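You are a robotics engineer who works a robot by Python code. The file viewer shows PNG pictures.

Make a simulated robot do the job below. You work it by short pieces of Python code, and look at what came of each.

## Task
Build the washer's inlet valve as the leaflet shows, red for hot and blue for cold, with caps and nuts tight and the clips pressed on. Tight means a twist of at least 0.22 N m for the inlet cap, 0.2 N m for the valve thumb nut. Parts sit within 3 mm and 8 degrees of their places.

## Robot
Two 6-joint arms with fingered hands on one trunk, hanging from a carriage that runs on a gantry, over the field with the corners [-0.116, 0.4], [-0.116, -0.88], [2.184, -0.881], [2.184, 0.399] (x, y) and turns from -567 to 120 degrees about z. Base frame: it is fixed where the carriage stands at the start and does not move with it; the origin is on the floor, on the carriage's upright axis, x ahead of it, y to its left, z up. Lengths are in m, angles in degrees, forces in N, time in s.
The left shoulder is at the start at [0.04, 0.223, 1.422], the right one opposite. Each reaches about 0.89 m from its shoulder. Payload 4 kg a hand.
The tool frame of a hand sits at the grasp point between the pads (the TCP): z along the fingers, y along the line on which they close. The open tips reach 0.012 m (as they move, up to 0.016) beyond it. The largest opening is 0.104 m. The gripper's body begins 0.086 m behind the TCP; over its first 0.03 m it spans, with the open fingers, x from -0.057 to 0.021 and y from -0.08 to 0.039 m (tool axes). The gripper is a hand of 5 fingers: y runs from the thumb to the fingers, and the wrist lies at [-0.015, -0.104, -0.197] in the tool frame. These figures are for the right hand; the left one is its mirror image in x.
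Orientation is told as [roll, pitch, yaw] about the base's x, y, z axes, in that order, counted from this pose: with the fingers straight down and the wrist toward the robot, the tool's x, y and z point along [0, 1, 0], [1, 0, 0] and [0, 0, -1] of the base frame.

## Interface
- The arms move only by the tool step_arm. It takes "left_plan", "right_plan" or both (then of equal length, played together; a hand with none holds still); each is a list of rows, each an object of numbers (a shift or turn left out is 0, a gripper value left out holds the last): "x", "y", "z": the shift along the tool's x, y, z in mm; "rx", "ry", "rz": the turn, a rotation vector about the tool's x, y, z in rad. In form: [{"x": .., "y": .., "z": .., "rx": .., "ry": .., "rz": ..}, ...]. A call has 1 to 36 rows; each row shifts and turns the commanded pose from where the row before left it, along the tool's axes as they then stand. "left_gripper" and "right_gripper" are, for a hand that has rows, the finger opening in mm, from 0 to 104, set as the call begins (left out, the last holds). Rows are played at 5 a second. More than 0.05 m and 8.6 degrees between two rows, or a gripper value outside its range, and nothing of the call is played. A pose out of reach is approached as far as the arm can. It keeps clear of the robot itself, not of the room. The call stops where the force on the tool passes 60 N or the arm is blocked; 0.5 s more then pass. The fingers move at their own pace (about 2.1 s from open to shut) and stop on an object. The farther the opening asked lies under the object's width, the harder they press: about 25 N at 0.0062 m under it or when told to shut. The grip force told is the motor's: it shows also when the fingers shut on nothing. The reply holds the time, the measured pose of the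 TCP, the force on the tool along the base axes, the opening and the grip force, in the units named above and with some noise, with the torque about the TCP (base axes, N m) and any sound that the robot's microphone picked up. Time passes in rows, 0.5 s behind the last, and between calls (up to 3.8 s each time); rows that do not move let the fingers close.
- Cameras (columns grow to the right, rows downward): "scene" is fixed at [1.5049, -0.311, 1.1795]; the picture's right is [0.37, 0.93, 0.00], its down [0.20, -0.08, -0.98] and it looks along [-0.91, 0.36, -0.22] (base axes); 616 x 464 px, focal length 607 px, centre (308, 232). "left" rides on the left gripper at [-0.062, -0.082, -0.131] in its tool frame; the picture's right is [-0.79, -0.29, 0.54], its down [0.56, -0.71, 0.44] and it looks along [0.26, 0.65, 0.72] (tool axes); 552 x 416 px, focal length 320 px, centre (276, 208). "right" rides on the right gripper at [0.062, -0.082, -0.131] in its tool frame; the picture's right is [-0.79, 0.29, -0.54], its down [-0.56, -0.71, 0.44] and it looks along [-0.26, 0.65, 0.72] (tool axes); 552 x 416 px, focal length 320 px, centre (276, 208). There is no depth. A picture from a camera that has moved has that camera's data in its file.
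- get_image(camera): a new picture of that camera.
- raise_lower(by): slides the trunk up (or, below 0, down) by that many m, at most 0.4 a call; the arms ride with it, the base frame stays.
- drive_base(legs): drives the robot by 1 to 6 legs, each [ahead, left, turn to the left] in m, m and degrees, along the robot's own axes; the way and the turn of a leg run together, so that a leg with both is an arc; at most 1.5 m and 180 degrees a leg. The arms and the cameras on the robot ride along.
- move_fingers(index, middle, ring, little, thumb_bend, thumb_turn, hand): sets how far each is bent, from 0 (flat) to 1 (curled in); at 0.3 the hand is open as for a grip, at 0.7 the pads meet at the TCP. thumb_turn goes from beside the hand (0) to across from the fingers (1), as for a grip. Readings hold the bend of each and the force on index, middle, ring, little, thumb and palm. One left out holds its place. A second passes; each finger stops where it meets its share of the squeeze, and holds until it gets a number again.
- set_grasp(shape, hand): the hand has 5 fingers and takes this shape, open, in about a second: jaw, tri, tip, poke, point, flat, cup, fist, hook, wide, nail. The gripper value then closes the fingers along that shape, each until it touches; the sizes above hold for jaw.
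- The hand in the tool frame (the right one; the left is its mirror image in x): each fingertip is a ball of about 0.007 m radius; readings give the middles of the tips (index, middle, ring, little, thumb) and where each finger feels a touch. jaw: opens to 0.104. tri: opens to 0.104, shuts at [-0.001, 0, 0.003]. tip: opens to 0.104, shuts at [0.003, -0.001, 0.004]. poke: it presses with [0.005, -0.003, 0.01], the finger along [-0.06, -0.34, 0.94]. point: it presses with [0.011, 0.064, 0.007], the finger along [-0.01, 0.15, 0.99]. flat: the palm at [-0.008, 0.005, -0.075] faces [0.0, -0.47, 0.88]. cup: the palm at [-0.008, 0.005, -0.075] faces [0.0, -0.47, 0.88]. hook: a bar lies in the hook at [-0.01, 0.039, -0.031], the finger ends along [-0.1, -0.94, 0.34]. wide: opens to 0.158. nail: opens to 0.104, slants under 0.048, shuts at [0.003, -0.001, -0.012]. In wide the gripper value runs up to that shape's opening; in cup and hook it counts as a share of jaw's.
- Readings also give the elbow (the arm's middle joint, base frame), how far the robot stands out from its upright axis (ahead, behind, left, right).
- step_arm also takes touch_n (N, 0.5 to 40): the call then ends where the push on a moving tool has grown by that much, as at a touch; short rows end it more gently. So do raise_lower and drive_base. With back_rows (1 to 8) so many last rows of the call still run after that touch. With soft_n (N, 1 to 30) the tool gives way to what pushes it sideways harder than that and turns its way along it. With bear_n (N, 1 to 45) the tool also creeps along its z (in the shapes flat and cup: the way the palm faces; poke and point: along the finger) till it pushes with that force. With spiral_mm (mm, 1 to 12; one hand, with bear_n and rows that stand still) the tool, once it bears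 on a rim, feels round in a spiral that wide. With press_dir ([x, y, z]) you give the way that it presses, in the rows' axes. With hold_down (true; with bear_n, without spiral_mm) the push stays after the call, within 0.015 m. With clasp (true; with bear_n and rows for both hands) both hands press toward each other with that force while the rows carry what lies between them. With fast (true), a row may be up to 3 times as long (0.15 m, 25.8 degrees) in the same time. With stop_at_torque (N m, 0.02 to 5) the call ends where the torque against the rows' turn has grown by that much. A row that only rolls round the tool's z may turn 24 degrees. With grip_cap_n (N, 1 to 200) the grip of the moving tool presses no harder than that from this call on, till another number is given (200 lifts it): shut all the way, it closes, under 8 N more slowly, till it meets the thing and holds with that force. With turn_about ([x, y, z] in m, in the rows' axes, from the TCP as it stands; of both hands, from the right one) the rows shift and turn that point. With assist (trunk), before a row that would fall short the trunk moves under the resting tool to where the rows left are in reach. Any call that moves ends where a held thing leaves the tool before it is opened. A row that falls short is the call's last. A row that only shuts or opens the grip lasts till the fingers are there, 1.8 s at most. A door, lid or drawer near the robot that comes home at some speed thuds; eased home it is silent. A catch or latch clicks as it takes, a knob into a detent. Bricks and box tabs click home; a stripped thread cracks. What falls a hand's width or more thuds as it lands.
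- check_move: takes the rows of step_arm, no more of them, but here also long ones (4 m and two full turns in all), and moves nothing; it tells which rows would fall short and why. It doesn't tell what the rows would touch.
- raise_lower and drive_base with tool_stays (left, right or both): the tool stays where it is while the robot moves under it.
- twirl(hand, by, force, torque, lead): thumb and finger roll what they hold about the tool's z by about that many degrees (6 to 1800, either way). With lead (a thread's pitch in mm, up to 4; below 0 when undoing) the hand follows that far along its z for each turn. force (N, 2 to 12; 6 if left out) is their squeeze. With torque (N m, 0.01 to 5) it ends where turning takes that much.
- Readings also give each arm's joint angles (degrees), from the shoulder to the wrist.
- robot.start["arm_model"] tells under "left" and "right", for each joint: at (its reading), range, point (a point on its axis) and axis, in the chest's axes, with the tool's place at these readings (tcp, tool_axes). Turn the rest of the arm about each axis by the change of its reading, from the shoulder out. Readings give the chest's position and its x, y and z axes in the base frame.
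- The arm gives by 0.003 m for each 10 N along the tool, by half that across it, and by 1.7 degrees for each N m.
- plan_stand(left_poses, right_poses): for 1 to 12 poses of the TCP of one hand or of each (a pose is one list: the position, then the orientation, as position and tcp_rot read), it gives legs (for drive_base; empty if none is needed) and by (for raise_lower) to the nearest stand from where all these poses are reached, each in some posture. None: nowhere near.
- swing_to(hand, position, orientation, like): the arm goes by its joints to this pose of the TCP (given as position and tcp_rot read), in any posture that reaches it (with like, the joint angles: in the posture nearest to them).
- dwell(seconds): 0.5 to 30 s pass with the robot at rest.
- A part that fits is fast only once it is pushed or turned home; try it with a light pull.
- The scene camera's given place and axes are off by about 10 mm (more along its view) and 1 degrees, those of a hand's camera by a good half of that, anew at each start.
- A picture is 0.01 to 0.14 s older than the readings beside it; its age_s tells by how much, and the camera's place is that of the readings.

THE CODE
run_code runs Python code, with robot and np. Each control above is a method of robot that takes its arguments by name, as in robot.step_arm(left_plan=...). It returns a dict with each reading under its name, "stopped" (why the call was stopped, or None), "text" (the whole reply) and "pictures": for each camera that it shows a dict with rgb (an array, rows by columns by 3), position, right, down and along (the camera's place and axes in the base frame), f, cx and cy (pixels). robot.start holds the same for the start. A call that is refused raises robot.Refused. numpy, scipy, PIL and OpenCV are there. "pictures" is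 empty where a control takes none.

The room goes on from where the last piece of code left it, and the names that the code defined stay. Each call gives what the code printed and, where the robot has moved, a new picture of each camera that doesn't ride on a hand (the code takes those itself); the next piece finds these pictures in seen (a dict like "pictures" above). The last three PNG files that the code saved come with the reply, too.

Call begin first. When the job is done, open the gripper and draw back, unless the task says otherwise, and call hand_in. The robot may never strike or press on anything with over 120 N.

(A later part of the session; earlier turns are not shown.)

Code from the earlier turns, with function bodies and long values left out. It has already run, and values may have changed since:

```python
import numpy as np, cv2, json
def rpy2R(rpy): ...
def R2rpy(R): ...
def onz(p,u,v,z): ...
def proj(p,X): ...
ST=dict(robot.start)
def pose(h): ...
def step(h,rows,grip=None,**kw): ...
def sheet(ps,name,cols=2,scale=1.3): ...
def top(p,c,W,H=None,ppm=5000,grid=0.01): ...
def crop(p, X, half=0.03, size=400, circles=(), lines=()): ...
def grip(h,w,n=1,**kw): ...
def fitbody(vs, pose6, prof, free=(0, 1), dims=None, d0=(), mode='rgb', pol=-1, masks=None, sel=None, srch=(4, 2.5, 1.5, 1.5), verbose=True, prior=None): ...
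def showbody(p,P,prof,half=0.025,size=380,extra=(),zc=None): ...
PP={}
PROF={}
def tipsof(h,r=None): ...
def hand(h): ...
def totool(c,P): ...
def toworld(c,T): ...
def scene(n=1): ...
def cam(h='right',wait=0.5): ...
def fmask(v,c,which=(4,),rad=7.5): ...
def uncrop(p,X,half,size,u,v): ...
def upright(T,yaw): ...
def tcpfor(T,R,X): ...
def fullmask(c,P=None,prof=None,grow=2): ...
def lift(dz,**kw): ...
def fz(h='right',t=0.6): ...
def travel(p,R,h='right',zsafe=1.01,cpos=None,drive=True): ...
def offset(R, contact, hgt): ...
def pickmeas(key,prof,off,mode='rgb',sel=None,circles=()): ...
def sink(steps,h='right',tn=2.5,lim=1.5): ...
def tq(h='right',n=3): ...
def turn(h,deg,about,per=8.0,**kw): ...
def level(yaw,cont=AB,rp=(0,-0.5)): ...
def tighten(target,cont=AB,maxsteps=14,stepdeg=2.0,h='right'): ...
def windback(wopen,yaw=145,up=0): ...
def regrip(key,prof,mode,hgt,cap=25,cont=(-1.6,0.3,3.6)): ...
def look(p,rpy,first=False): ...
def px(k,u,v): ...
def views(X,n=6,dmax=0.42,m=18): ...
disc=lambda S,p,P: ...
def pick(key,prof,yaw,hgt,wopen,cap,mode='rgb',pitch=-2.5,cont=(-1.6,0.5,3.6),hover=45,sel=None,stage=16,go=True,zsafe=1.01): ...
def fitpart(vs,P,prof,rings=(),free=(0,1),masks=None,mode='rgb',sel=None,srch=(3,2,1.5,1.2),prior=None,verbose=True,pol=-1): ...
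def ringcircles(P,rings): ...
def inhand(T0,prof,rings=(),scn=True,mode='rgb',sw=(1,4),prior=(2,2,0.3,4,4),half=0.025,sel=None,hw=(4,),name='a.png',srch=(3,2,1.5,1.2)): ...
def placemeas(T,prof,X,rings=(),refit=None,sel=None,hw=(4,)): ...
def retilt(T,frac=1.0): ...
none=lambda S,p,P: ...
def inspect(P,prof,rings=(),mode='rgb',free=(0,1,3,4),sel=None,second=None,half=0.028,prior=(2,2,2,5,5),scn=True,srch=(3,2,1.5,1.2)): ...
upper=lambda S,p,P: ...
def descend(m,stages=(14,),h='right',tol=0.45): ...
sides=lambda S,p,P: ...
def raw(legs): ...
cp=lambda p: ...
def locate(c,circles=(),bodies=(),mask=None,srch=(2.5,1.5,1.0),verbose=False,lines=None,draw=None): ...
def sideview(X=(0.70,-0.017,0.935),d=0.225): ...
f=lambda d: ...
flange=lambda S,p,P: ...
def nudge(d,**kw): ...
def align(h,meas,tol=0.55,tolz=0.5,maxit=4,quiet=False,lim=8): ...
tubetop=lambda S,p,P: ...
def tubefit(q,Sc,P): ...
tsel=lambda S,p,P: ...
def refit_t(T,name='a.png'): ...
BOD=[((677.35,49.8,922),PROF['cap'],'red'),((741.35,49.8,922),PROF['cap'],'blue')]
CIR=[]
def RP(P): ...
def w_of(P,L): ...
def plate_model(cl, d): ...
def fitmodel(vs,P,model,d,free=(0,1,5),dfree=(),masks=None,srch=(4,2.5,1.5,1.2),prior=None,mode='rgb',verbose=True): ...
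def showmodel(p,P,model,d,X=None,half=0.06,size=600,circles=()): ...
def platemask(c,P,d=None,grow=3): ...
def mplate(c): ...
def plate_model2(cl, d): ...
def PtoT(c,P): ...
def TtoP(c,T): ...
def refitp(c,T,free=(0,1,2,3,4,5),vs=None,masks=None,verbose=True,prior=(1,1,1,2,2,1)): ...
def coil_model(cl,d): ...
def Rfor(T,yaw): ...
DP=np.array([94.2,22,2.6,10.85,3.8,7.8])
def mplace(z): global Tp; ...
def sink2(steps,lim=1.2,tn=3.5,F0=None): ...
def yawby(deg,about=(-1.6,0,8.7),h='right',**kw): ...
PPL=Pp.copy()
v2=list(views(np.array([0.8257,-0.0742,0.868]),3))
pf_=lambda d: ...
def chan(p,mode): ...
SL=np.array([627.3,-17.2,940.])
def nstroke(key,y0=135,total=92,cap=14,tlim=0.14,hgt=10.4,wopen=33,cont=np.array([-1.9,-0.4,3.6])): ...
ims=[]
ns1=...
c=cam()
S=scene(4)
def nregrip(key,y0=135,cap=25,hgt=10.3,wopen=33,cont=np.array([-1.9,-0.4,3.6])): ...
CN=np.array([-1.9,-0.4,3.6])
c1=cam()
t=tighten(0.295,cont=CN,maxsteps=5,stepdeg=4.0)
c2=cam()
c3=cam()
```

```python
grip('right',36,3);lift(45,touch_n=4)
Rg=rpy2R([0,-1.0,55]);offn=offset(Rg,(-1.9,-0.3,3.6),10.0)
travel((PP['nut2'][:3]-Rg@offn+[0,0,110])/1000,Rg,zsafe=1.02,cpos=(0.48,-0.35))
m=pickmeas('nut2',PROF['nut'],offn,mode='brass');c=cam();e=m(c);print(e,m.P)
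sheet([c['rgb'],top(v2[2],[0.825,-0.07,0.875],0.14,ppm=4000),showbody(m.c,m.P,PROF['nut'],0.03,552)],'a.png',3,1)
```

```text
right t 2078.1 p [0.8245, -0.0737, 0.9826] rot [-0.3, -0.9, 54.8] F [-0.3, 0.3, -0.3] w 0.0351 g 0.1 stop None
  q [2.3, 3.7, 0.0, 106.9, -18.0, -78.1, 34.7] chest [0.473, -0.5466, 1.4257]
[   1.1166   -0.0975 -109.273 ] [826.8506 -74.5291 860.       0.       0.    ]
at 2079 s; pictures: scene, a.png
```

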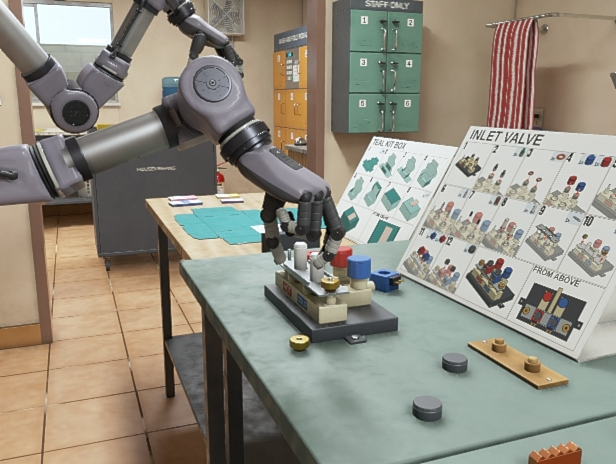

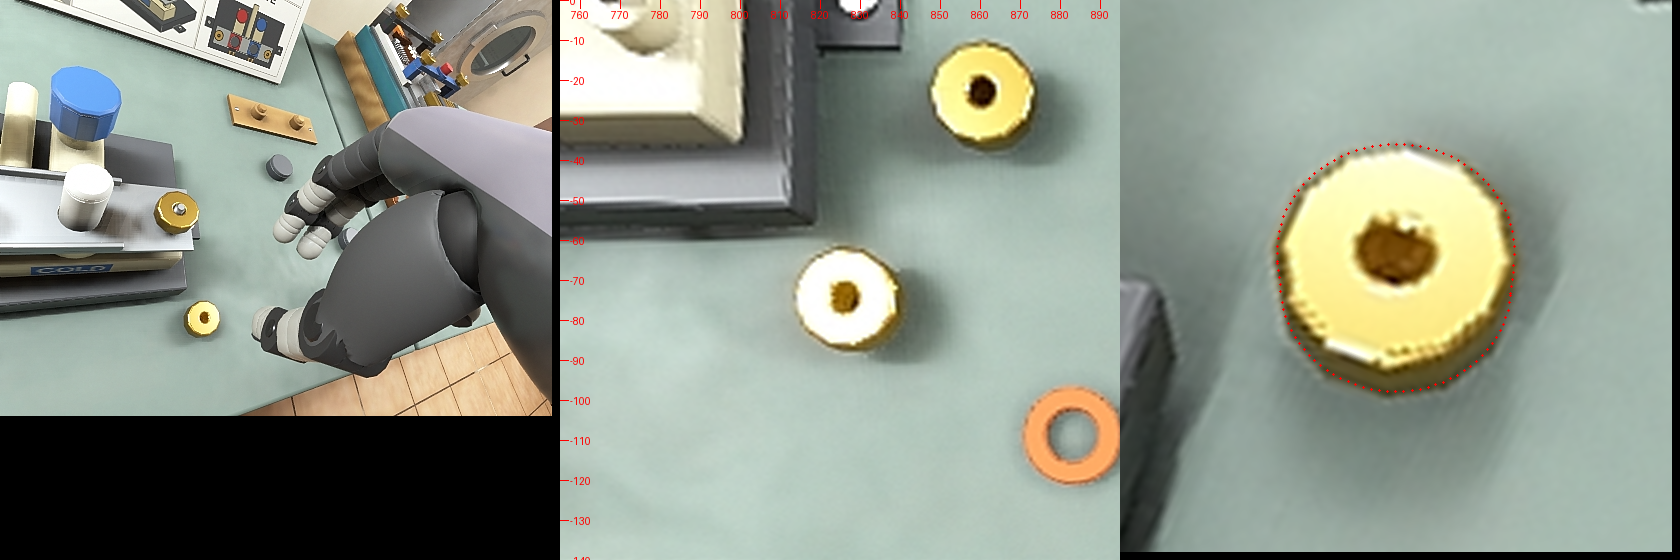

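```python
PP['nut2']=m.P.copy()
c,e=descend(m,(50,16));T0=totool(m.c,m.P);hand('right')
grip('right',0,5,grip_cap_n=8);hand('right')
lift(20);hand('right')
c=cam();Pw=toworld(c,T0);print(Pw);S=scene(4)
ct=np.r_[Pw[:2],Pw[2]+14]/1000
sheet([crop(c,ct,0.016,640,[(*ct,0.0036),(*ct,0.0047,(0,255,255)),(*ct,0.0116,(255,0,0))]),showbody(S,Pw,PROF['nut'],0.025,640)],'a.png',2,1)
```

```text
stage [   1.09   -0.1  -109.28]
  stage [ -0.09   0.02 -49.98]
  err [ -0.17   0.08 -16.33]
  err [-0.05  0.21  0.24]
right w 0.0351 g 0.0 ff [0.0, 0.0, 0.0, 0.1, 0.0, 0.0] tips [[7.7, 25.0, 4.1], [-10.3, 24.5, 3.7], [-1.8, -25.7, 2.7]] F [0.3, -0.4, -0.5] stop None []
right w 0.0181 g 5.4 ff [3.5, 1.7, 0.0, 0.0, 5.4, 0.0] tips [[7.7, 14.1, 4.2], [-9.7, 14.3, 3.2], [0.2, -19.8, 3.3]] F [-0.7, -0.2, -0.5] stop None ['right_touch: [[0.0057, 0.01, 0.0036], [-0.0067, 0.0087, 0.003], -, -, [0.0008, -0.0137, 0.0035]]']
right w 0.0181 g 5.3 ff [3.5, 1.7, 0.0, 0.1, 5.3, 0.0] tips [[7.7, 14.1, 4.2], [-9.7, 14.3, 3.2], [0.2, -19.8, 3.3]] F [0.3, -0.2, -0.4] stop None ['right_touch: [[0.006, 0.0105, 0.004], [-0.0069, 0.0087, 0.0035], -, -, [0.001, -0.0137, 0.003]]']
[827.1488 -74.2717 879.6924   0.       0.    ]
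at 2093 s; pictures: scene, a.png
```

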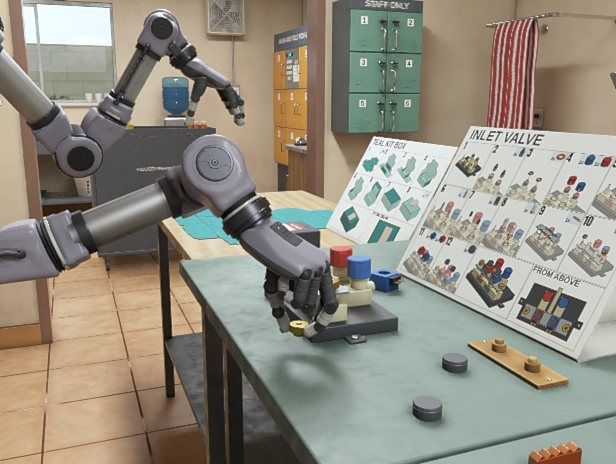

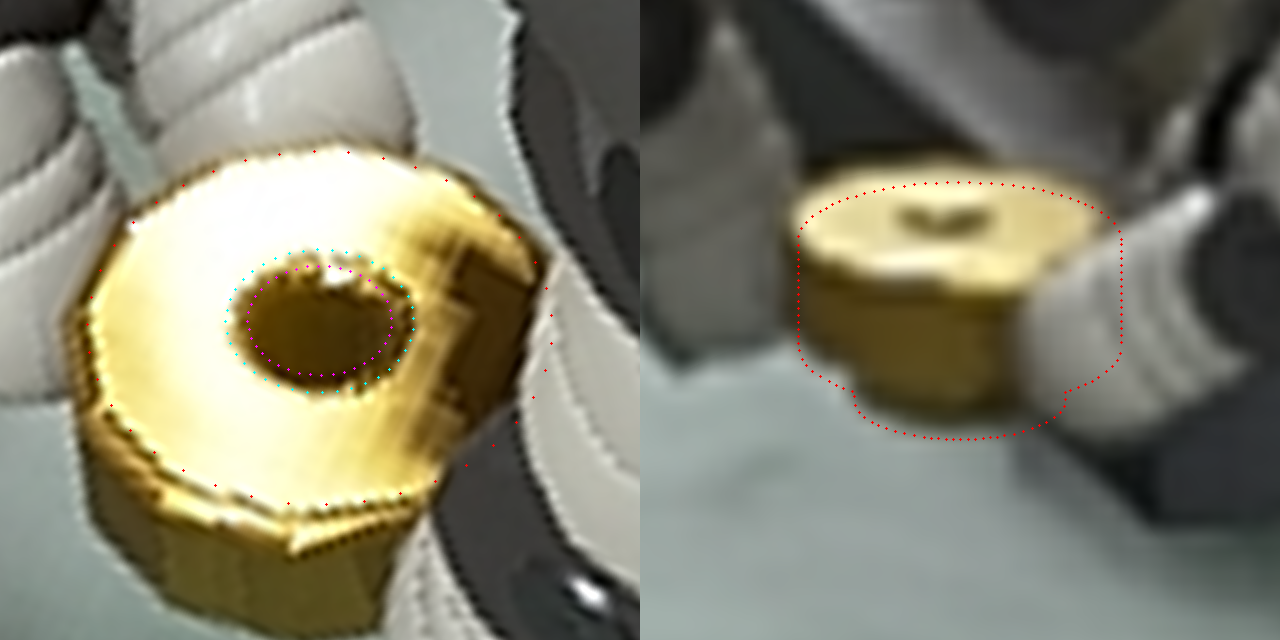

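```python
grip('right',0,4,grip_cap_n=8);hand('right')
Tn=T0;Rn=upright(Tn,140);print(R2rpy(Rn))
travel(tcpfor(Tn,Rn,SL+[0,0,22]),Rn,zsafe=1.02,cpos=(0.48,-0.35))
m=placemeas(Tn,PROF['nut'],SL+[0,0,5]);c,e=align('right',m,tol=0.5,tolz=0.7)
q,P=m.q,m.P;S=scene(4);ct=np.r_[P[:2],P[2]+14]/1000
cs=[(*(SL/1000),0.0029),(*(SL[:2]/1000),0.9226,0.0029),(*ct,0.0047,(0,255,255))]
sheet([showbody(q,P,PROF['nut'],0.025,600,cs),showbody(S,P,PROF['nut'],0.025,600,cs)],'a.png',2,1)
```

```text
right w 0.0181 g 5.2 ff [3.6, 1.7, 0.0, 0.1, 5.2, 0.1] tips [[7.7, 14.1, 4.2], [-9.7, 14.3, 3.2], [0.2, -19.8, 3.3]] F [0.4, 0.1, -1.5] stop None ['right_touch: [[0.006, 0.0099, 0.0043], [-0.007, 0.009, 0.0024], -, -, [0.0011, -0.0132, 0.003]]']
[ -0.3353  -0.8276 140.0024]
right t 2104.2 p [0.6254, -0.0188, 0.9753] rot [-0.4, -0.9, 139.9] F [0.4, -1.2, -0.4] w 0.0165 g 5.2 stop None
  q [5.7, 32.3, 0.0, 102.0, 58.9, -77.3, -43.0] chest [0.272, -0.4929, 1.4236]
  err [ -0.09  -0.13 -16.76]
  err [-0.08 -0.25  0.75]
  err [ 0.02 -0.12 -0.18]
at 2107 s; pictures: scene, a.png
```

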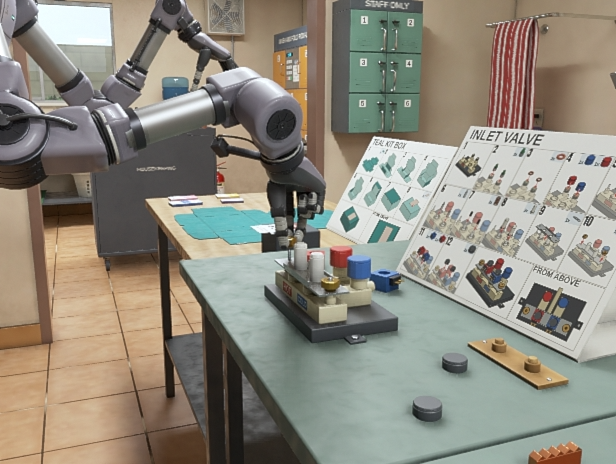

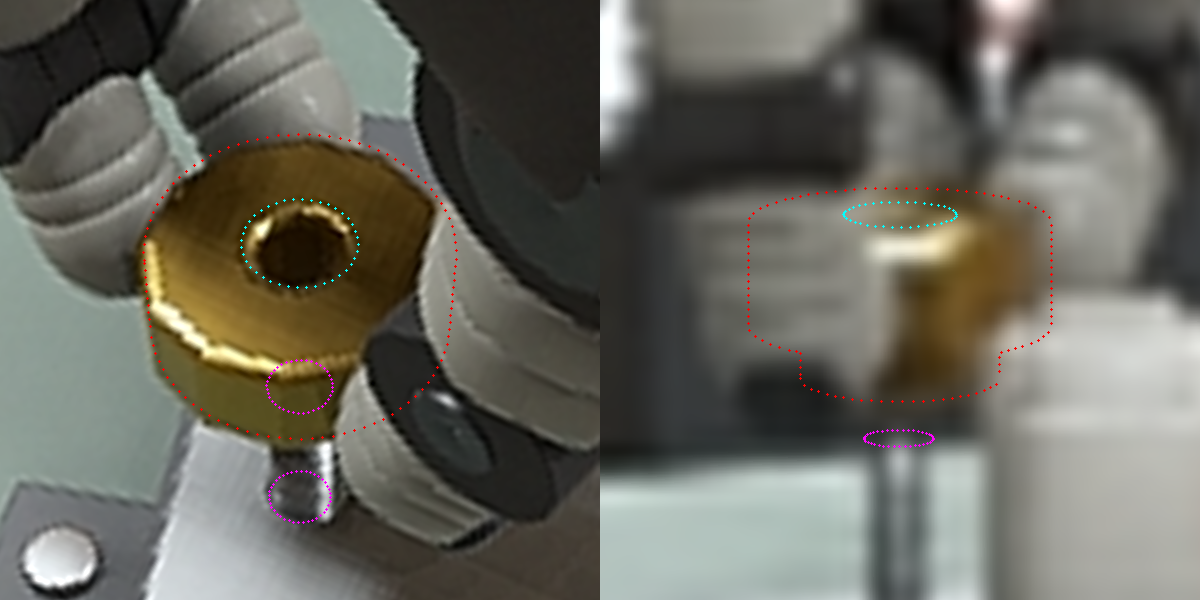

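```python
uv=uncrop(q,np.r_[P[:2],P[2]+6.7]/1000,0.025,600,300,250);uv0=proj(q,ct);print(uv,uv0)
Xh=onz(q,*uv,ct[2])*1000;print(Xh,P);Pw=P.copy();Pw[:2]=Xh[:2];Tn=totool(q,Pw);print(Tn)
assert np.hypot(*(Xh[:2]-P[:2]))<1.5
m=placemeas(Tn,PROF['nut'],SL+[0,0,5]);c,e=align('right',m,tol=0.5,tolz=0.9)
F0=fz('right',1.0);print(F0)
ok=sink2([-3,-1.5,-1.5,-1.5,-2,-2,-2,-2,-1.5,-0.8,-0.8,-0.8,-0.8,-0.8],F0=F0,lim=1.5)
c=cam();e=m(c);q,P=m.q,m.P;print(P);S=scene(4);ct=np.r_[P[:2],P[2]+14]/1000
cs=[(*(SL/1000),0.0029),(*ct,0.0047,(0,255,255))]
sheet([showbody(q,P,PROF['nut'],0.025,600,cs),showbody(S,P,PROF['nut'],0.025,600,cs)],'a.png',2,1)
```

```text
[289.2201 275.324 ] [290.2753 274.8093]
[627.4475 -17.855  959.1779] [627.2828 -17.0803 945.1779   0.       0.    ]
(array([-1.2534, -0.9517, 13.3506]), array([-0.008 ,  0.0164, -1.    ]))
  err [-0.13  0.65 -0.22]
  err [-1.2  -0.48 -0.07]
  err [-0.07 -0.33 -0.17]
[-0.13  0.   -0.3 ]
-3 None [0.6259, -0.0175, 0.9553] [ 0.24  0.2  -0.12] [4.5, 1.3, 0.0, 0.0, 5.6, 0.0] [0.0, -0.02, -0.03]
-1.5 None [0.6251, -0.0172, 0.9544] [ 0.34  0.11 -0.34] [4.5, 1.3, 0.0, 0.1, 5.2, 0.0] [-0.02, 0.02, 0.02]
-1.5 None [0.6265, -0.0167, 0.9533] [ 0.02  0.2  -0.14] [4.7, 1.0, 0.0, 0.0, 5.3, 0.0] [0.0, -0.06, 0.01]
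-1.5 None [0.6253, -0.0171, 0.9509] [ 0.29  0.23 -0.12] [4.8, 0.6, 0.0, 0.1, 5.4, 0.1] [-0.02, 0.0, 0.0]
-2 None [0.6256, -0.0167, 0.9488] [-0.38 -0.49 -0.1 ] [4.4, 1.1, 0.0, 0.0, 5.2, 0.0] [0.01, -0.02, 0.0]
-2 None [0.6266, -0.017, 0.9468] [ 0.44  0.26 -0.23] [4.4, 1.1, 0.0, 0.0, 5.2, 0.0] [-0.05, 0.0, 0.03]
-2 None [0.6252, -0.0179, 0.9443] [-0.13 -0.09 -0.39] [4.4, 1.2, 0.0, 0.0, 5.2, 0.0] [0.03, 0.01, 0.0]
-2 None [0.6256, -0.017, 0.9438] [0.26 0.23 0.12] [4.4, 1.1, 0.0, 0.1, 5.2, 0.1] [0.02, -0.04, 0.03]
-1.5 None [0.6247, -0.0164, 0.9426] [-0.03  0.12  0.25] [4.4, 1.1, 0.0, 0.1, 5.3, 0.0] [0.02, -0.01, 0.0]
-0.8 None [0.6262, -0.017, 0.9403] [ 0.07 -0.07 -0.37] [4.4, 1.1, 0.1, 0.1, 5.2, 0.0] [-0.01, -0.02, -0.04]
-0.8 None [0.6247, -0.0159, 0.9382] [ 0.34 -0.18  0.44] [4.4, 1.1, 0.0, 0.0, 5.4, 0.1] [0.06, 0.0, 0.0]
-0.8 None [0.6247, -0.0159, 0.9382] [-0.05  0.04  0.14] [4.5, 1.1, 0.0, 0.0, 5.4, 0.0] [0.01, 0.0, -0.01]
-0.8 None [0.6248, -0.0158, 0.9377] [ 0.14 -0.6   1.98] [4.5, 1.3, 0.0, 0.0, 5.6, 0.0] [0.01, 0.04, -0.01]
[627.2906 -16.3692 925.7104  -0.      -0.    ]
at 2129 s; pictures: scene, a.png
```

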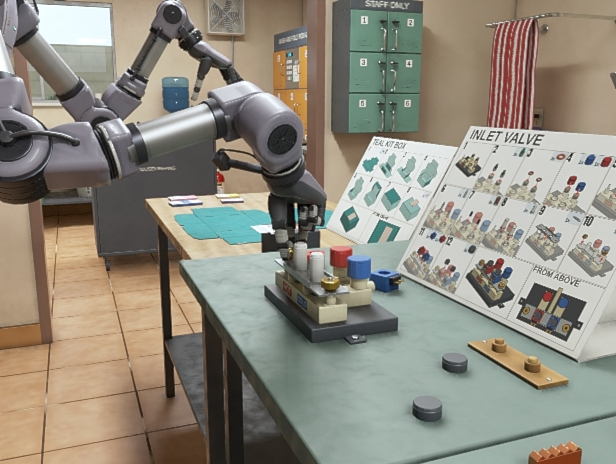

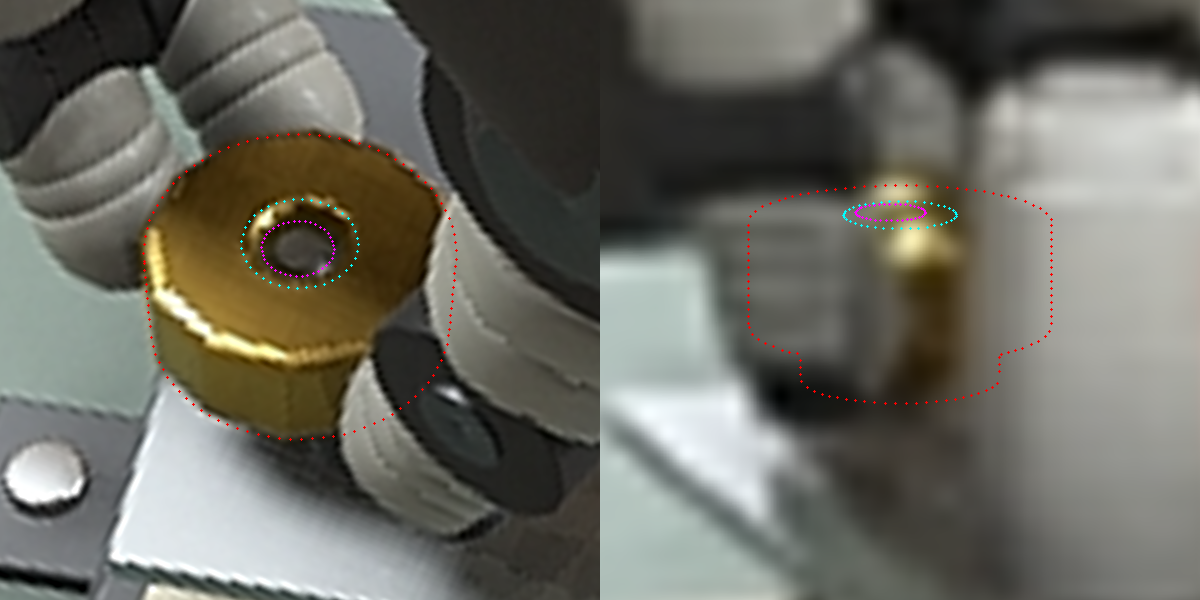

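```python
CN=np.array([-1.3,-0.9,3.6])
grip('right',0,2,grip_cap_n=12)
for i in range(2):
    r=turn('right',43,CN,bear_n=3,stop_at_torque=0.15)
    if r['stopped']: break
hand('right')
c=cam();q=locate(c,CIR,BOD,mask=platemask(c,PPL));S=scene(4);P=toworld(q,Tn);print(P)
sheet([c['rgb'],showbody(q,P,PROF['nut'],0.06,552),showbody(S,P,PROF['nut'],0.06,552)],'a.png',3,1)
```

```text
turned 43.1 rot [-0.5, -0.8, 96.8] axis [627.6 -16.7 935.9] F [2.4, -1.8, 2.7] M [-0.01, -0.03, 0.0] ff [7.5, 3.8, 0.0, 0.0, 12.2, 0.1] stop None []
turned 42.8 rot [-0.2, -0.9, 54.0] axis [628.8 -17.6 935.1] F [1.6, -2.7, 0.6] M [-0.04, 0.02, -0.01] ff [7.7, 3.6, 0.0, 0.1, 12.5, 0.1] stop None []
right w 0.0168 g 12.5 ff [7.7, 3.6, 0.0, 0.1, 12.5, 0.1] tips [[7.7, 13.8, 4.6], [-9.6, 13.4, 2.7], [-0.6, -19.7, 2.8]] F [1.6, -2.7, 0.6] stop None ['right_touch: [[0.006, 0.0106, 0.0038], [-0.0071, 0.0085, 0.0027], -, -, [0.0014, -0.0138, 0.0031]]']
[628.2708 -16.989  925.2      0.       0.    ]
at 2133 s; pictures: scene, a.png
```

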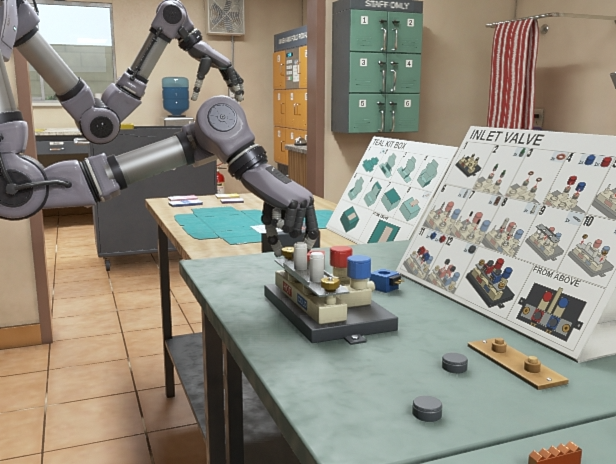

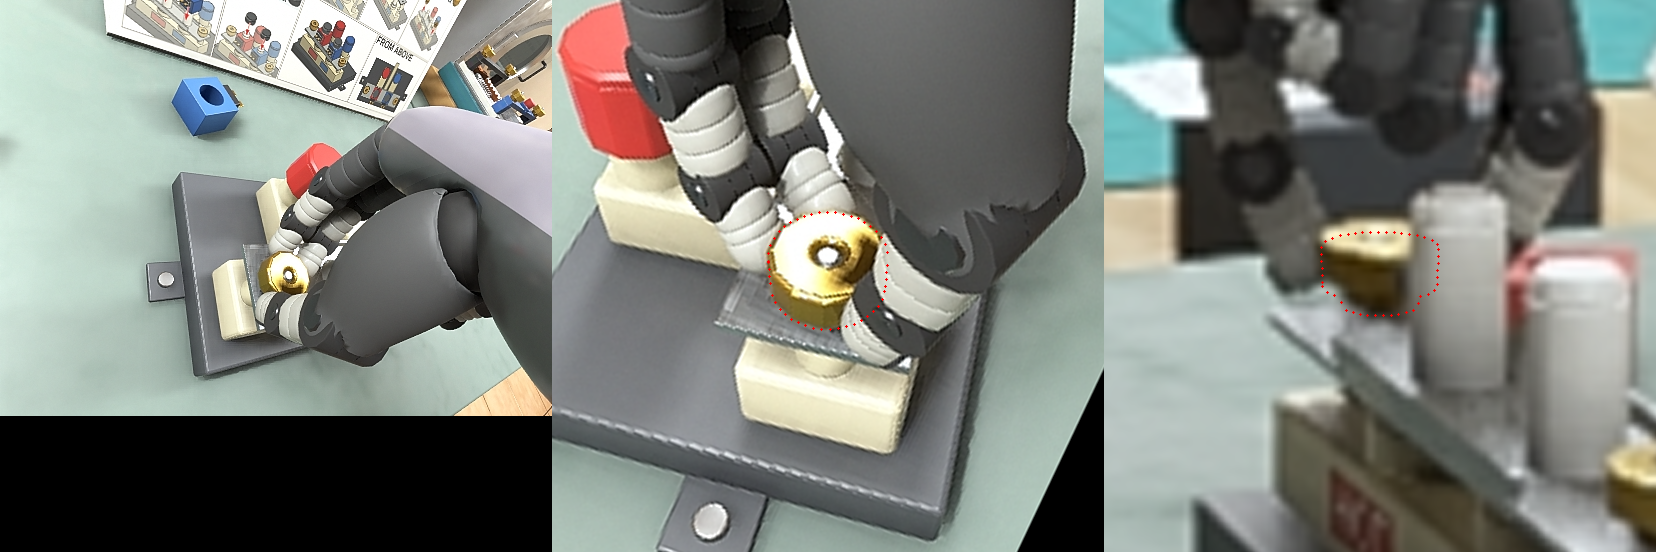

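```python
PP['nut2']=np.array([627.3,-17.2,926.0,0,0]);ims=[];ns2=1
for i in range(4):
    t=nstroke('nut2',y0=144,total=92);ims.append(showbody(nstroke.q,PP['nut2'],PROF['nut'],0.025,400));ns2+=1
    PP['nut2'][2]=max(922.5,PP['nut2'][2]-0.255)
    if t: break
print(t,ns2);sheet(ims,'a.png',4,1)
```

```text
align [ 0.28  0.49 -0.09] z fit 926.66 z model 926.0
  grip [7.0, 6.5, 0.0, 0.0, 13.8, 0.1] [0.2, -0.3, 0.4]
turned 46.2 rot [0.2, -0.7, 97.6] axis [627.6 -16.3 937.3] F [0.5, -1.1, 2.1] M [0.01, 0.0, 0.03] ff [7.7, 6.4, 0.0, 0.0, 14.4, 0.1] stop None []
turned 45.7 rot [0.4, -1.1, 51.9] axis [627.  -17.5 936.2] F [1.8, -1.6, 2.6] M [0.0, 0.04, 0.04] ff [7.4, 7.7, 0.0, 0.0, 14.3, 0.1] stop None []
align [0.35 0.51 0.05] z fit 926.57 z model 925.74
  grip [7.3, 5.6, 0.0, 0.0, 11.7, 0.0] [-0.8, 0.1, 0.0]
turned 46.4 rot [0.0, -1.0, 97.5] axis [625.8 -17.1 935.3] F [-0.9, -0.9, 4.3] M [-0.03, -0.01, 0.01] ff [7.3, 5.7, 0.0, 0.0, 13.3, 0.0] stop None []
turned 45.6 rot [0.3, -1.1, 51.9] axis [627.4 -17.4 934.8] F [-1.1, -0.5, 4.2] M [0.03, 0.0, 0.02] ff [7.7, 5.9, 0.1, 0.0, 13.1, 0.1] stop None []
align [ 0.01 -0.43  0.45] z fit 926.03 z model 925.49
  grip [5.6, 4.2, 0.1, 0.0, 9.5, 0.0] [0.0, 0.1, -0.6]
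turned 46.0 rot [0.0, -0.7, 97.3] axis [627.8 -16.  934.6] F [-0.3, -1.2, 2.3] M [-0.01, -0.02, -0.02] ff [7.5, 5.1, 0.0, 0.0, 13.7, 0.0] stop None []
turned 46.0 rot [0.2, -0.6, 51.3] axis [628.1 -17.5 934.8] F [1.5, -2.1, 3.1] M [0.0, 0.0, 0.01] ff [8.5, 6.3, 0.0, 0.0, 14.0, 0.0] stop None []
align [ 0.23 -0.05  0.08] z fit 926.12 z model 925.24
  grip [7.4, 3.5, 0.1, 0.1, 9.1, 0.1] [-1.6, -0.5, -1.5]
turned 45.8 rot [-0.1, -1.1, 98.0] axis [625.8 -15.5 934. ] F [-0.5, -0.6, 1.6] M [-0.01, 0.01, 0.06] ff [10.1, 5.1, 0.0, 0.0, 13.6, 0.1] stop None []
turned 46.2 rot [-0.4, -1.2, 51.8] axis [626.8 -16.2 935.5] F [0.5, -0.7, 4.1] M [-0.02, 0.02, 0.01] ff [9.4, 7.0, 0.0, 0.1, 14.6, 0.0] stop None []
False 5
at 2185 s; pictures: scene, a.png
```

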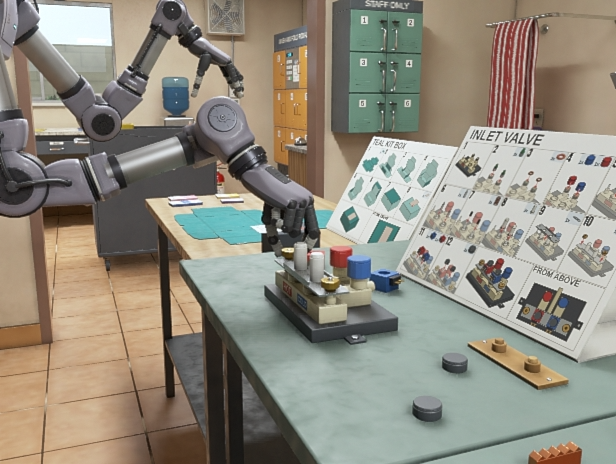

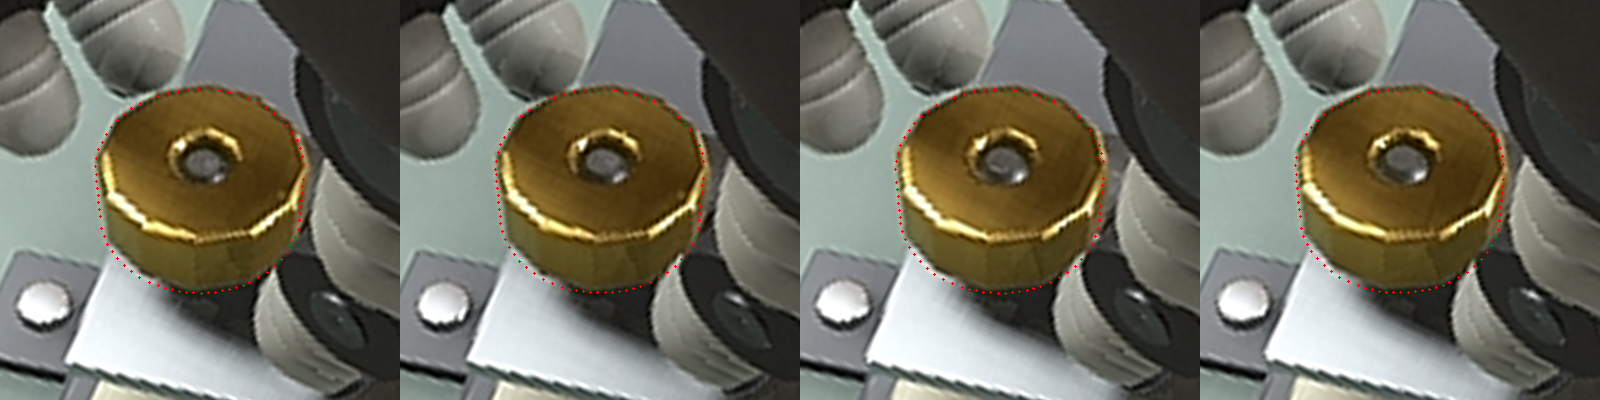

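```python
PP['nut2'][0]=627.6;PP['nut2'][2]=925.2;ims=[]
for i in range(10):
    t=nstroke('nut2',y0=144,total=92,cap=14 if i<6 else 18);ims.append(showbody(nstroke.q,PP['nut2'],PROF['nut'],0.025,320));ns2+=1
    PP['nut2'][2]=max(922.5,PP['nut2'][2]-0.255)
    if t: break
print(t,ns2);sheet(ims,'a.png',5,1)
```

```text
align [-0.21 -0.31  0.27] z fit 925.51 z model 925.2
  grip [6.2, 3.9, 0.0, 0.0, 9.2, 0.0] [0.4, -0.5, -0.6]
turned 45.9 rot [0.6, -1.0, 97.9] axis [627.9 -16.5 934.5] F [-0.3, -1.6, 2.2] M [-0.01, 0.03, 0.03] ff [8.9, 5.2, 0.0, 0.0, 13.5, 0.0] stop None []
turned 46.0 rot [0.7, -1.3, 51.9] axis [628.4 -16.8 934.5] F [0.4, -3.4, 2.9] M [-0.01, 0.01, 0.0] ff [8.0, 6.3, 0.1, 0.0, 14.8, 0.0] stop None []
align [ 0.11 -0.04  0.29] z fit 925.46 z model 924.94
  grip [6.4, 4.4, 0.0, 0.0, 10.5, 0.0] [1.3, -0.8, -0.2]
turned 46.1 rot [0.2, -0.8, 97.8] axis [627.7 -17.5 934.4] F [0.7, -1.5, 2.4] M [0.02, -0.01, 0.02] ff [7.0, 6.2, 0.0, 0.0, 13.7, 0.0] stop None []
turned 46.0 rot [0.3, -1.0, 51.8] axis [628.6 -17.9 935.2] F [0.2, -4.4, 3.2] M [-0.03, 0.05, 0.04] ff [7.3, 5.8, 0.0, 0.0, 14.0, 0.1] stop None []
align [ 0.16 -0.32 -0.32] z fit 925.22 z model 924.69
  grip [7.1, 6.0, 0.0, 0.0, 12.6, 0.0] [0.8, -1.1, -0.1]
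turned 46.0 rot [0.0, -0.8, 98.0] axis [626.8 -17.7 933.3] F [0.7, -1.7, 2.9] M [0.01, 0.02, -0.01] ff [8.8, 7.5, 0.0, 0.1, 14.3, 0.0] stop None []
turned 46.2 rot [-0.1, -0.9, 51.8] axis [627.7 -17.8 934.3] F [0.6, -1.2, 2.7] M [0.02, -0.04, 0.04] ff [8.9, 8.3, 0.0, 0.0, 14.0, 0.0] stop None []
align [ 0.01 -0.18 -0.23] z fit 924.81 z model 924.44
  grip [5.0, 4.1, 0.0, 0.1, 9.0, 0.0] [1.4, -0.2, 0.0]
turned 45.6 rot [0.0, -1.3, 98.1] axis [627.1 -17.5 934.2] F [0.7, -4.7, 2.5] M [-0.02, 0.0, -0.02] ff [6.6, 5.7, 0.1, 0.0, 14.4, 0.1] stop None []
turned 46.1 rot [0.4, -1.3, 52.0] axis [627.9 -17.5 934.4] F [0.4, -3.5, 1.9] M [-0.02, -0.01, 0.02] ff [6.4, 7.1, 0.1, 0.0, 13.4, 0.0] stop None []
align [-0.32 -0.2  -0.37] z fit 924.54 z model 924.18
  grip [5.8, 6.0, 0.0, 0.1, 11.2, 0.0] [-0.5, 0.3, -0.3]
turned 45.7 rot [0.4, -0.6, 98.4] axis [628.4 -16.7 934.3] F [-1.7, -2.6, 2.9] M [-0.02, 0.03, 0.0] ff [7.8, 6.2, 0.0, 0.1, 14.3, 0.0] stop None []
turned 46.6 rot [0.0, -0.9, 51.8] axis [627.3 -18.  934.3] F [0.0, -3.2, 2.2] M [-0.05, 0.03, 0.01] ff [6.9, 7.4, 0.2, 0.0, 13.9, 0.0] stop None []
align [-0.15  0.22  0.22] z fit 924.38 z model 923.92
  grip [5.3, 6.3, 0.0, 0.0, 11.1, 0.0] [0.6, -0.5, 0.2]
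turned 45.9 rot [0.4, -1.3, 98.3] axis [626.6 -16.8 933.3] F [-1.7, -2.8, 3.8] M [-0.03, -0.02, 0.01] ff [7.4, 6.8, 0.0, 0.0, 14.6, 0.0] stop None []
turned 46.2 rot [0.4, -1.6, 52.1] axis [626.7 -18.1 933.4] F [-1.6, -3.7, 2.8] M [-0.04, 0.02, 0.03] ff [6.8, 7.2, 0.1, 0.0, 14.3, 0.0] stop None []
align [-0.12 -0.39 -0.45] z fit 924.15 z model 923.67
  grip [6.8, 6.8, 0.1, 0.0, 14.2, 0.0] [0.5, -1.6, -0.2]
turned 46.1 rot [-0.3, -0.9, 98.0] axis [626.8 -16.6 934.1] F [0.7, -3.2, 3.3] M [-0.03, 0.02, -0.01] ff [9.3, 8.1, 0.0, 0.1, 17.8, 0.1] stop None []
turned 46.0 rot [0.0, -1.2, 52.0] axis [627.2 -16.9 934.4] F [-1.4, -3.1, 3.0] M [0.0, 0.03, 0.01] ff [8.5, 8.9, 0.1, 0.0, 17.8, 0.0] stop None []
align [-0.12  0.01 -0.17] z fit 923.95 z model 923.42
  grip [5.2, 7.1, 0.0, 0.1, 11.5, 0.1] [0.2, -0.1, 0.7]
turned 45.4 rot [0.4, -0.6, 98.4] axis [626.8 -17.5 933.4] F [-2.5, -3.8, 3.3] M [-0.06, -0.01, 0.08] ff [9.6, 8.6, 0.1, 0.0, 18.0, 0.1] stop None []
turned 46.5 rot [0.6, -1.0, 51.9] axis [627.9 -18.2 933.3] F [-0.8, -2.2, 1.9] M [-0.09, 0.02, 0.1] ff [9.4, 9.6, 0.0, 0.0, 17.8, 0.0] stop None []
True 13
at 2290 s; pictures: scene, a.png
```

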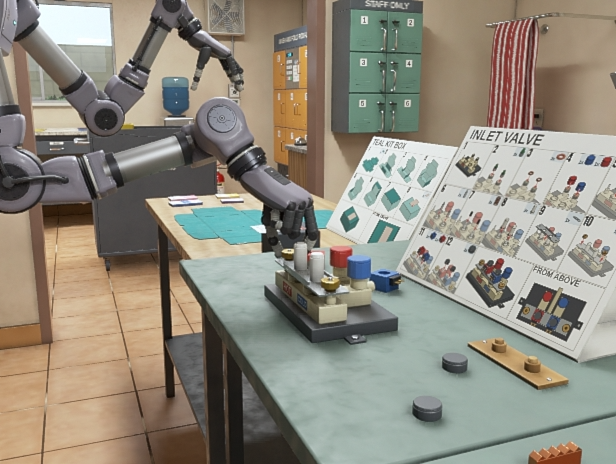

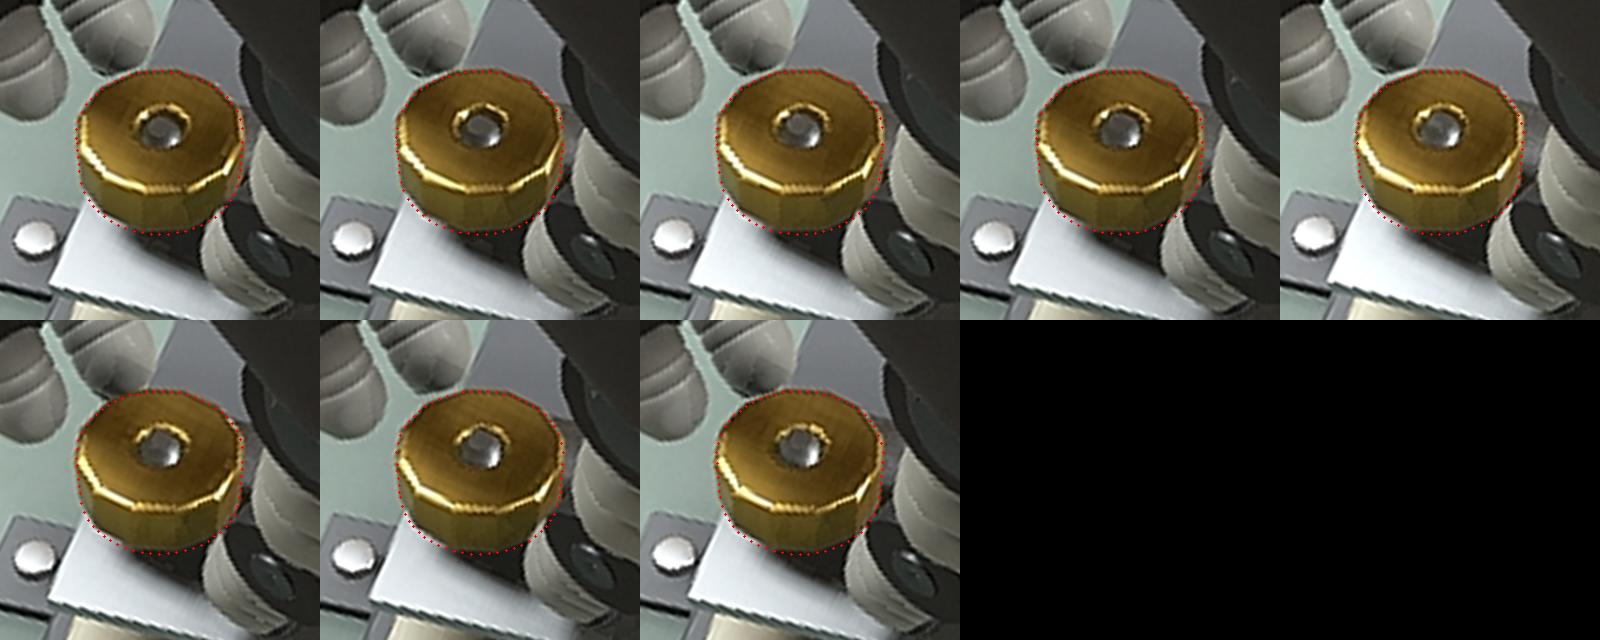

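```python
def tighten2(target,cont,maxsteps=14,stepdeg=4.0,h='right',ymin=50):
    ax=pose(h)[1].T@np.array([0,0,-1.]);mx=0
    for i in range(maxsteps):
        if ST[h+'_tcp_rot'][2]-stepdeg<ymin: break
        rv=ax*np.radians(stepdeg)
        r=step(h,[dict(rx=float(rv[0]),ry=float(rv[1]),rz=float(rv[2]))],turn_about=[float(a)/1000 for a in cont])
        M=tq(h,3);F=np.array(ST[h+'_mean force']);arm=pose(h)[1]@np.array(cont)/1000;Mz=M[2]-np.cross(arm,F)[2];T=tipsof(h);mx=max(mx,Mz)
        print(ST[h+'_tcp_rot'][2],'Mz',round(Mz,3),'F',F,'ff',ST[h+'_finger forces'],'thumb',np.round(T[4],1),'idx',np.round(T[0],1),[l for l in r['text'].split('\n') if any(w in l for w in('sound','short','click','crack','heard'))])
        if Mz>=target: return True,mx
        if abs(T[4][0])>3.5 or ST[h+'_finger forces'][4]<12: print('thumb sliding');break
    return False,mx
PP['nut2'][2]=923.1
nregrip('nut2',y0=144,hgt=10.0)
CN=np.array([-1.9,-0.4,3.6])
print(tighten2(0.265,CN,maxsteps=14,stepdeg=6.0,ymin=54))
c1=cam();grip('right',33,4);c2=cam()
sheet([top(v,[0.6275,-0.0172,0.9368],0.04,ppm=12000,grid=0) for v in (nregrip.q,c1,c2)],'a.png',3,1)
```

```text
align [-0.49  0.36 -0.15] z fit 923.53
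  grip [8.1, 9.8, 0.0, 0.1, 16.9, 0.1] [1.6, -1.0, 0.2] M free [0.0025 0.     0.015 ] M grip [-0.0067  0.0167  0.0033]
138.1 Mz 0.108 F [ 1.75 -1.74 -0.11] ff [13.3, 12.6, 0.0, 0.1, 24.2, 0.1] thumb [ -0.5 -15.9   3.5] idx [ 6.4 15.   4.4] []
132.5 Mz 0.112 F [ 1.99 -1.78  0.29] ff [13.1, 12.6, 0.0, 0.0, 24.6, 0.0] thumb [ -0.5 -15.9   3.5] idx [ 6.4 15.   4.4] []
126.2 Mz 0.102 F [ 1.99 -3.77  0.41] ff [13.3, 12.0, 0.1, 0.0, 25.4, 0.0] thumb [ -0.5 -15.9   3.5] idx [ 6.4 15.   4.4] []
120.2 Mz 0.115 F [ 3.08 -1.66 -0.39] ff [13.8, 13.1, 0.0, 0.0, 24.9, 0.0] thumb [  1.1 -16.5   3. ] idx [ 6.4 15.   4.4] []
114.2 Mz 0.08 F [ 2.5  -1.29 -0.15] ff [13.5, 14.7, 0.0, 0.1, 24.8, 0.0] thumb [ -0.1 -15.7   3.8] idx [ 6.4 15.   4.4] []
108.4 Mz 0.116 F [ 2.31 -0.88 -0.27] ff [14.7, 14.4, 0.0, 0.1, 24.9, 0.1] thumb [  0.  -15.7   2.8] idx [ 6.4 15.   4.4] []
102.3 Mz 0.117 F [ 0.78  0.03 -0.55] ff [15.3, 14.5, 0.0, 0.0, 23.8, 0.0] thumb [  0.  -15.7   2.8] idx [ 6.4 15.   4.4] []
96.4 Mz 0.111 F [-0.21 -0.67  0.47] ff [15.5, 13.1, 0.0, 0.0, 22.5, 0.0] thumb [  0.  -15.7   2.8] idx [ 6.4 15.   4.4] []
90.2 Mz 0.125 F [ 0.83 -0.8   0.17] ff [14.8, 13.2, 0.1, 0.0, 22.8, 0.1] thumb [  0.  -15.7   2.8] idx [ 6.4 15.   4.4] []
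84.2 Mz 0.164 F [-0.94 -1.75  0.07] ff [15.1, 11.4, 0.0, 0.1, 23.4, 0.0] thumb [ -0.7 -17.1   3.2] idx [ 6.4 15.   4.4] []
78.2 Mz 0.125 F [ 0.08 -3.03  1.34] ff [14.3, 11.6, 0.0, 0.0, 24.4, 0.0] thumb [ -0.7 -17.1   3.2] idx [ 6.4 15.   4.4] []
72.2 Mz 0.131 F [ 0.08 -2.33  1.2 ] ff [16.1, 12.1, 0.0, 0.0, 24.4, 0.0] thumb [ -0.7 -17.1   3.2] idx [ 6.6 14.8  3.3] []
66.2 Mz 0.152 F [ 0.31 -3.3   1.58] ff [15.7, 12.5, 0.1, 0.1, 25.0, 0.0] thumb [ -0.7 -17.1   3.2] idx [ 6.6 14.8  3.3] []
60.1 Mz 0.132 F [-0.48 -3.44  0.5 ] ff [15.4, 12.1, 0.0, 0.0, 25.1, 0.0] thumb [  0.  -17.    2.7] idx [ 6.6 14.8  3.3] []
(False, np.float64(0.163725709673793))
at 2337 s; pictures: scene, a.png
```

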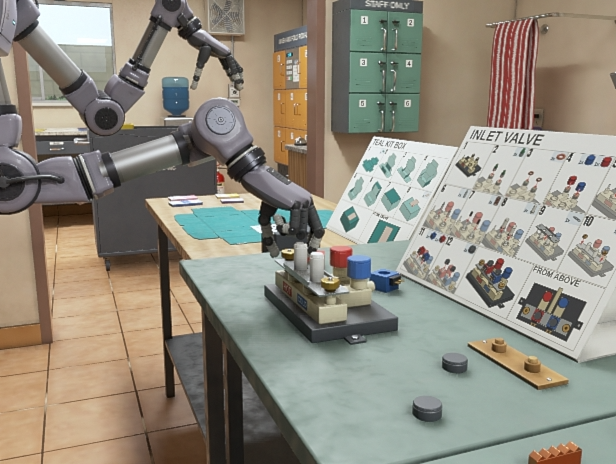

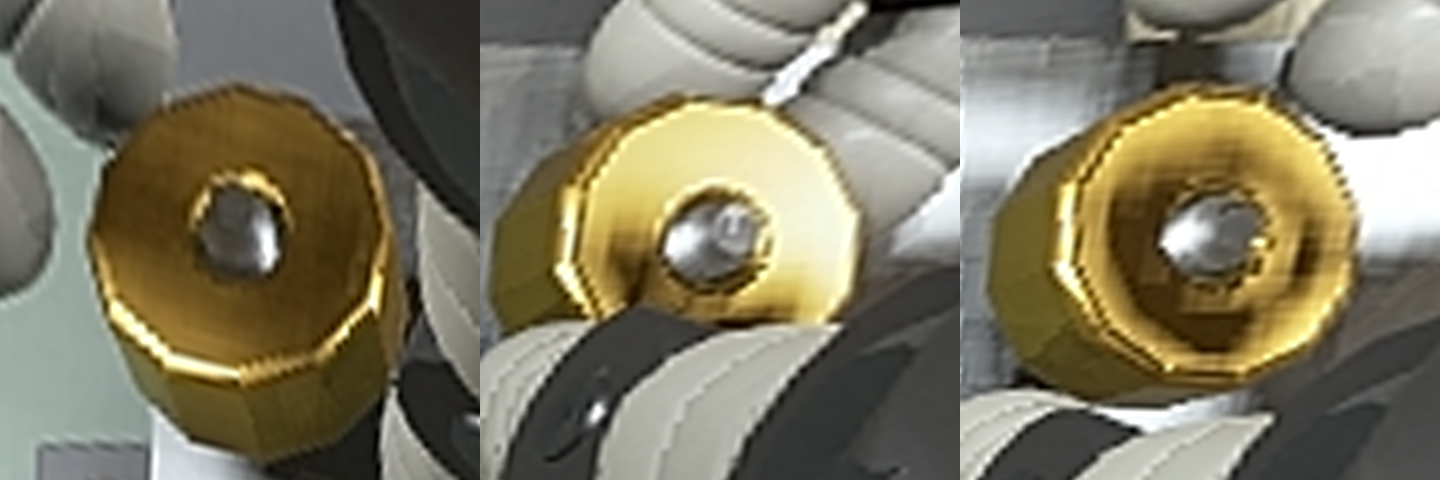

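```python
PP['nut2'][2]=922.9
nregrip('nut2',y0=144,hgt=10.0)
print(tighten2(0.255,CN,maxsteps=14,stepdeg=6.0,ymin=54))
c1=cam();grip('right',33,4);c2=cam();S=scene(4)
sheet([top(v,[0.6275,-0.0172,0.9366],0.04,ppm=12000,grid=0) for v in (nregrip.q,c2)]+[showmodel(S,PPL,plate_model,DP,half=0.06,size=480)],'a.png',3,1)
```

```text
align [-0.5  -0.49 -0.68] z fit 923.32
  grip [10.5, 9.8, 0.0, 0.0, 20.4, 0.0] [1.2, 0.8, 0.1] M free [-0.0025  0.      0.    ] M grip [ 0.0133 -0.0133  0.0133]
138.3 Mz 0.142 F [2.33 0.32 0.28] ff [12.6, 9.2, 0.0, 0.1, 24.8, 0.1] thumb [  0.  -17.    2.8] idx [ 6.9 14.8  3.2] []
132.5 Mz 0.125 F [1.28 2.12 0.04] ff [13.7, 10.6, 0.0, 0.0, 24.1, 0.0] thumb [  0.  -17.    2.8] idx [ 6.9 14.8  3.2] []
126.5 Mz 0.158 F [4.12 1.51 0.04] ff [12.7, 10.6, 0.0, 0.1, 25.0, 0.0] thumb [  0.  -17.    2.8] idx [ 6.9 14.8  3.2] []
120.4 Mz 0.149 F [ 3.04  1.58 -0.06] ff [13.0, 10.7, 0.1, 0.0, 24.5, 0.0] thumb [  0.  -17.    2.8] idx [ 6.9 14.8  3.2] []
114.3 Mz 0.151 F [2.81 0.38 0.22] ff [12.9, 10.4, 0.0, 0.1, 24.5, 0.0] thumb [  0.  -17.    2.8] idx [ 6.9 14.8  3.2] []
108.5 Mz 0.153 F [ 3.19  0.43 -0.18] ff [12.9, 10.6, 0.0, 0.0, 24.5, 0.1] thumb [  0.  -17.    2.8] idx [ 6.9 14.8  3.2] []
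102.3 Mz 0.173 F [ 3.14 -1.49  0.62] ff [12.9, 9.5, 0.1, 0.0, 24.7, 0.0] thumb [  0.  -17.    2.8] idx [ 6.9 14.8  3.2] []
96.3 Mz 0.176 F [ 2.29 -1.26  0.39] ff [13.0, 9.9, 0.1, 0.0, 24.5, 0.1] thumb [  0.  -17.    2.8] idx [ 6.9 14.8  3.2] []
90.5 Mz 0.19 F [ 2.78 -0.5  -0.04] ff [13.3, 10.4, 0.0, 0.1, 24.3, 0.0] thumb [  0.6 -17.6   2.3] idx [ 6.9 14.8  3.2] []
84.4 Mz 0.176 F [ 3.71 -0.9   0.28] ff [13.1, 10.0, 0.0, 0.1, 23.7, 0.0] thumb [ -0.1 -16.3   3.4] idx [ 6.9 14.8  3.2] []
78.3 Mz 0.181 F [ 1.87 -2.89  0.  ] ff [12.1, 9.5, 0.0, 0.1, 24.4, 0.1] thumb [  1.5 -16.8   3.3] idx [ 6.9 14.8  3.2] []
72.2 Mz 0.169 F [ 3.16 -3.01  0.52] ff [11.9, 10.9, 0.0, 0.1, 24.5, 0.0] thumb [ -0.3 -17.3   3.2] idx [ 6.9 14.8  3.2] []
66.6 Mz 0.178 F [ 4.4  -1.42  0.35] ff [12.7, 11.8, 0.1, 0.1, 24.2, 0.1] thumb [ -0.7 -17.4   2.7] idx [ 6.9 14.8  3.2] []
60.5 Mz 0.198 F [ 3.65 -3.9  -0.37] ff [12.8, 10.7, 0.0, 0.1, 25.1, 0.1] thumb [  2.  -17.2   3.8] idx [ 6.9 14.8  3.2] []
(False, np.float64(0.19799244325455778))
at 2380 s; pictures: scene, a.png
```

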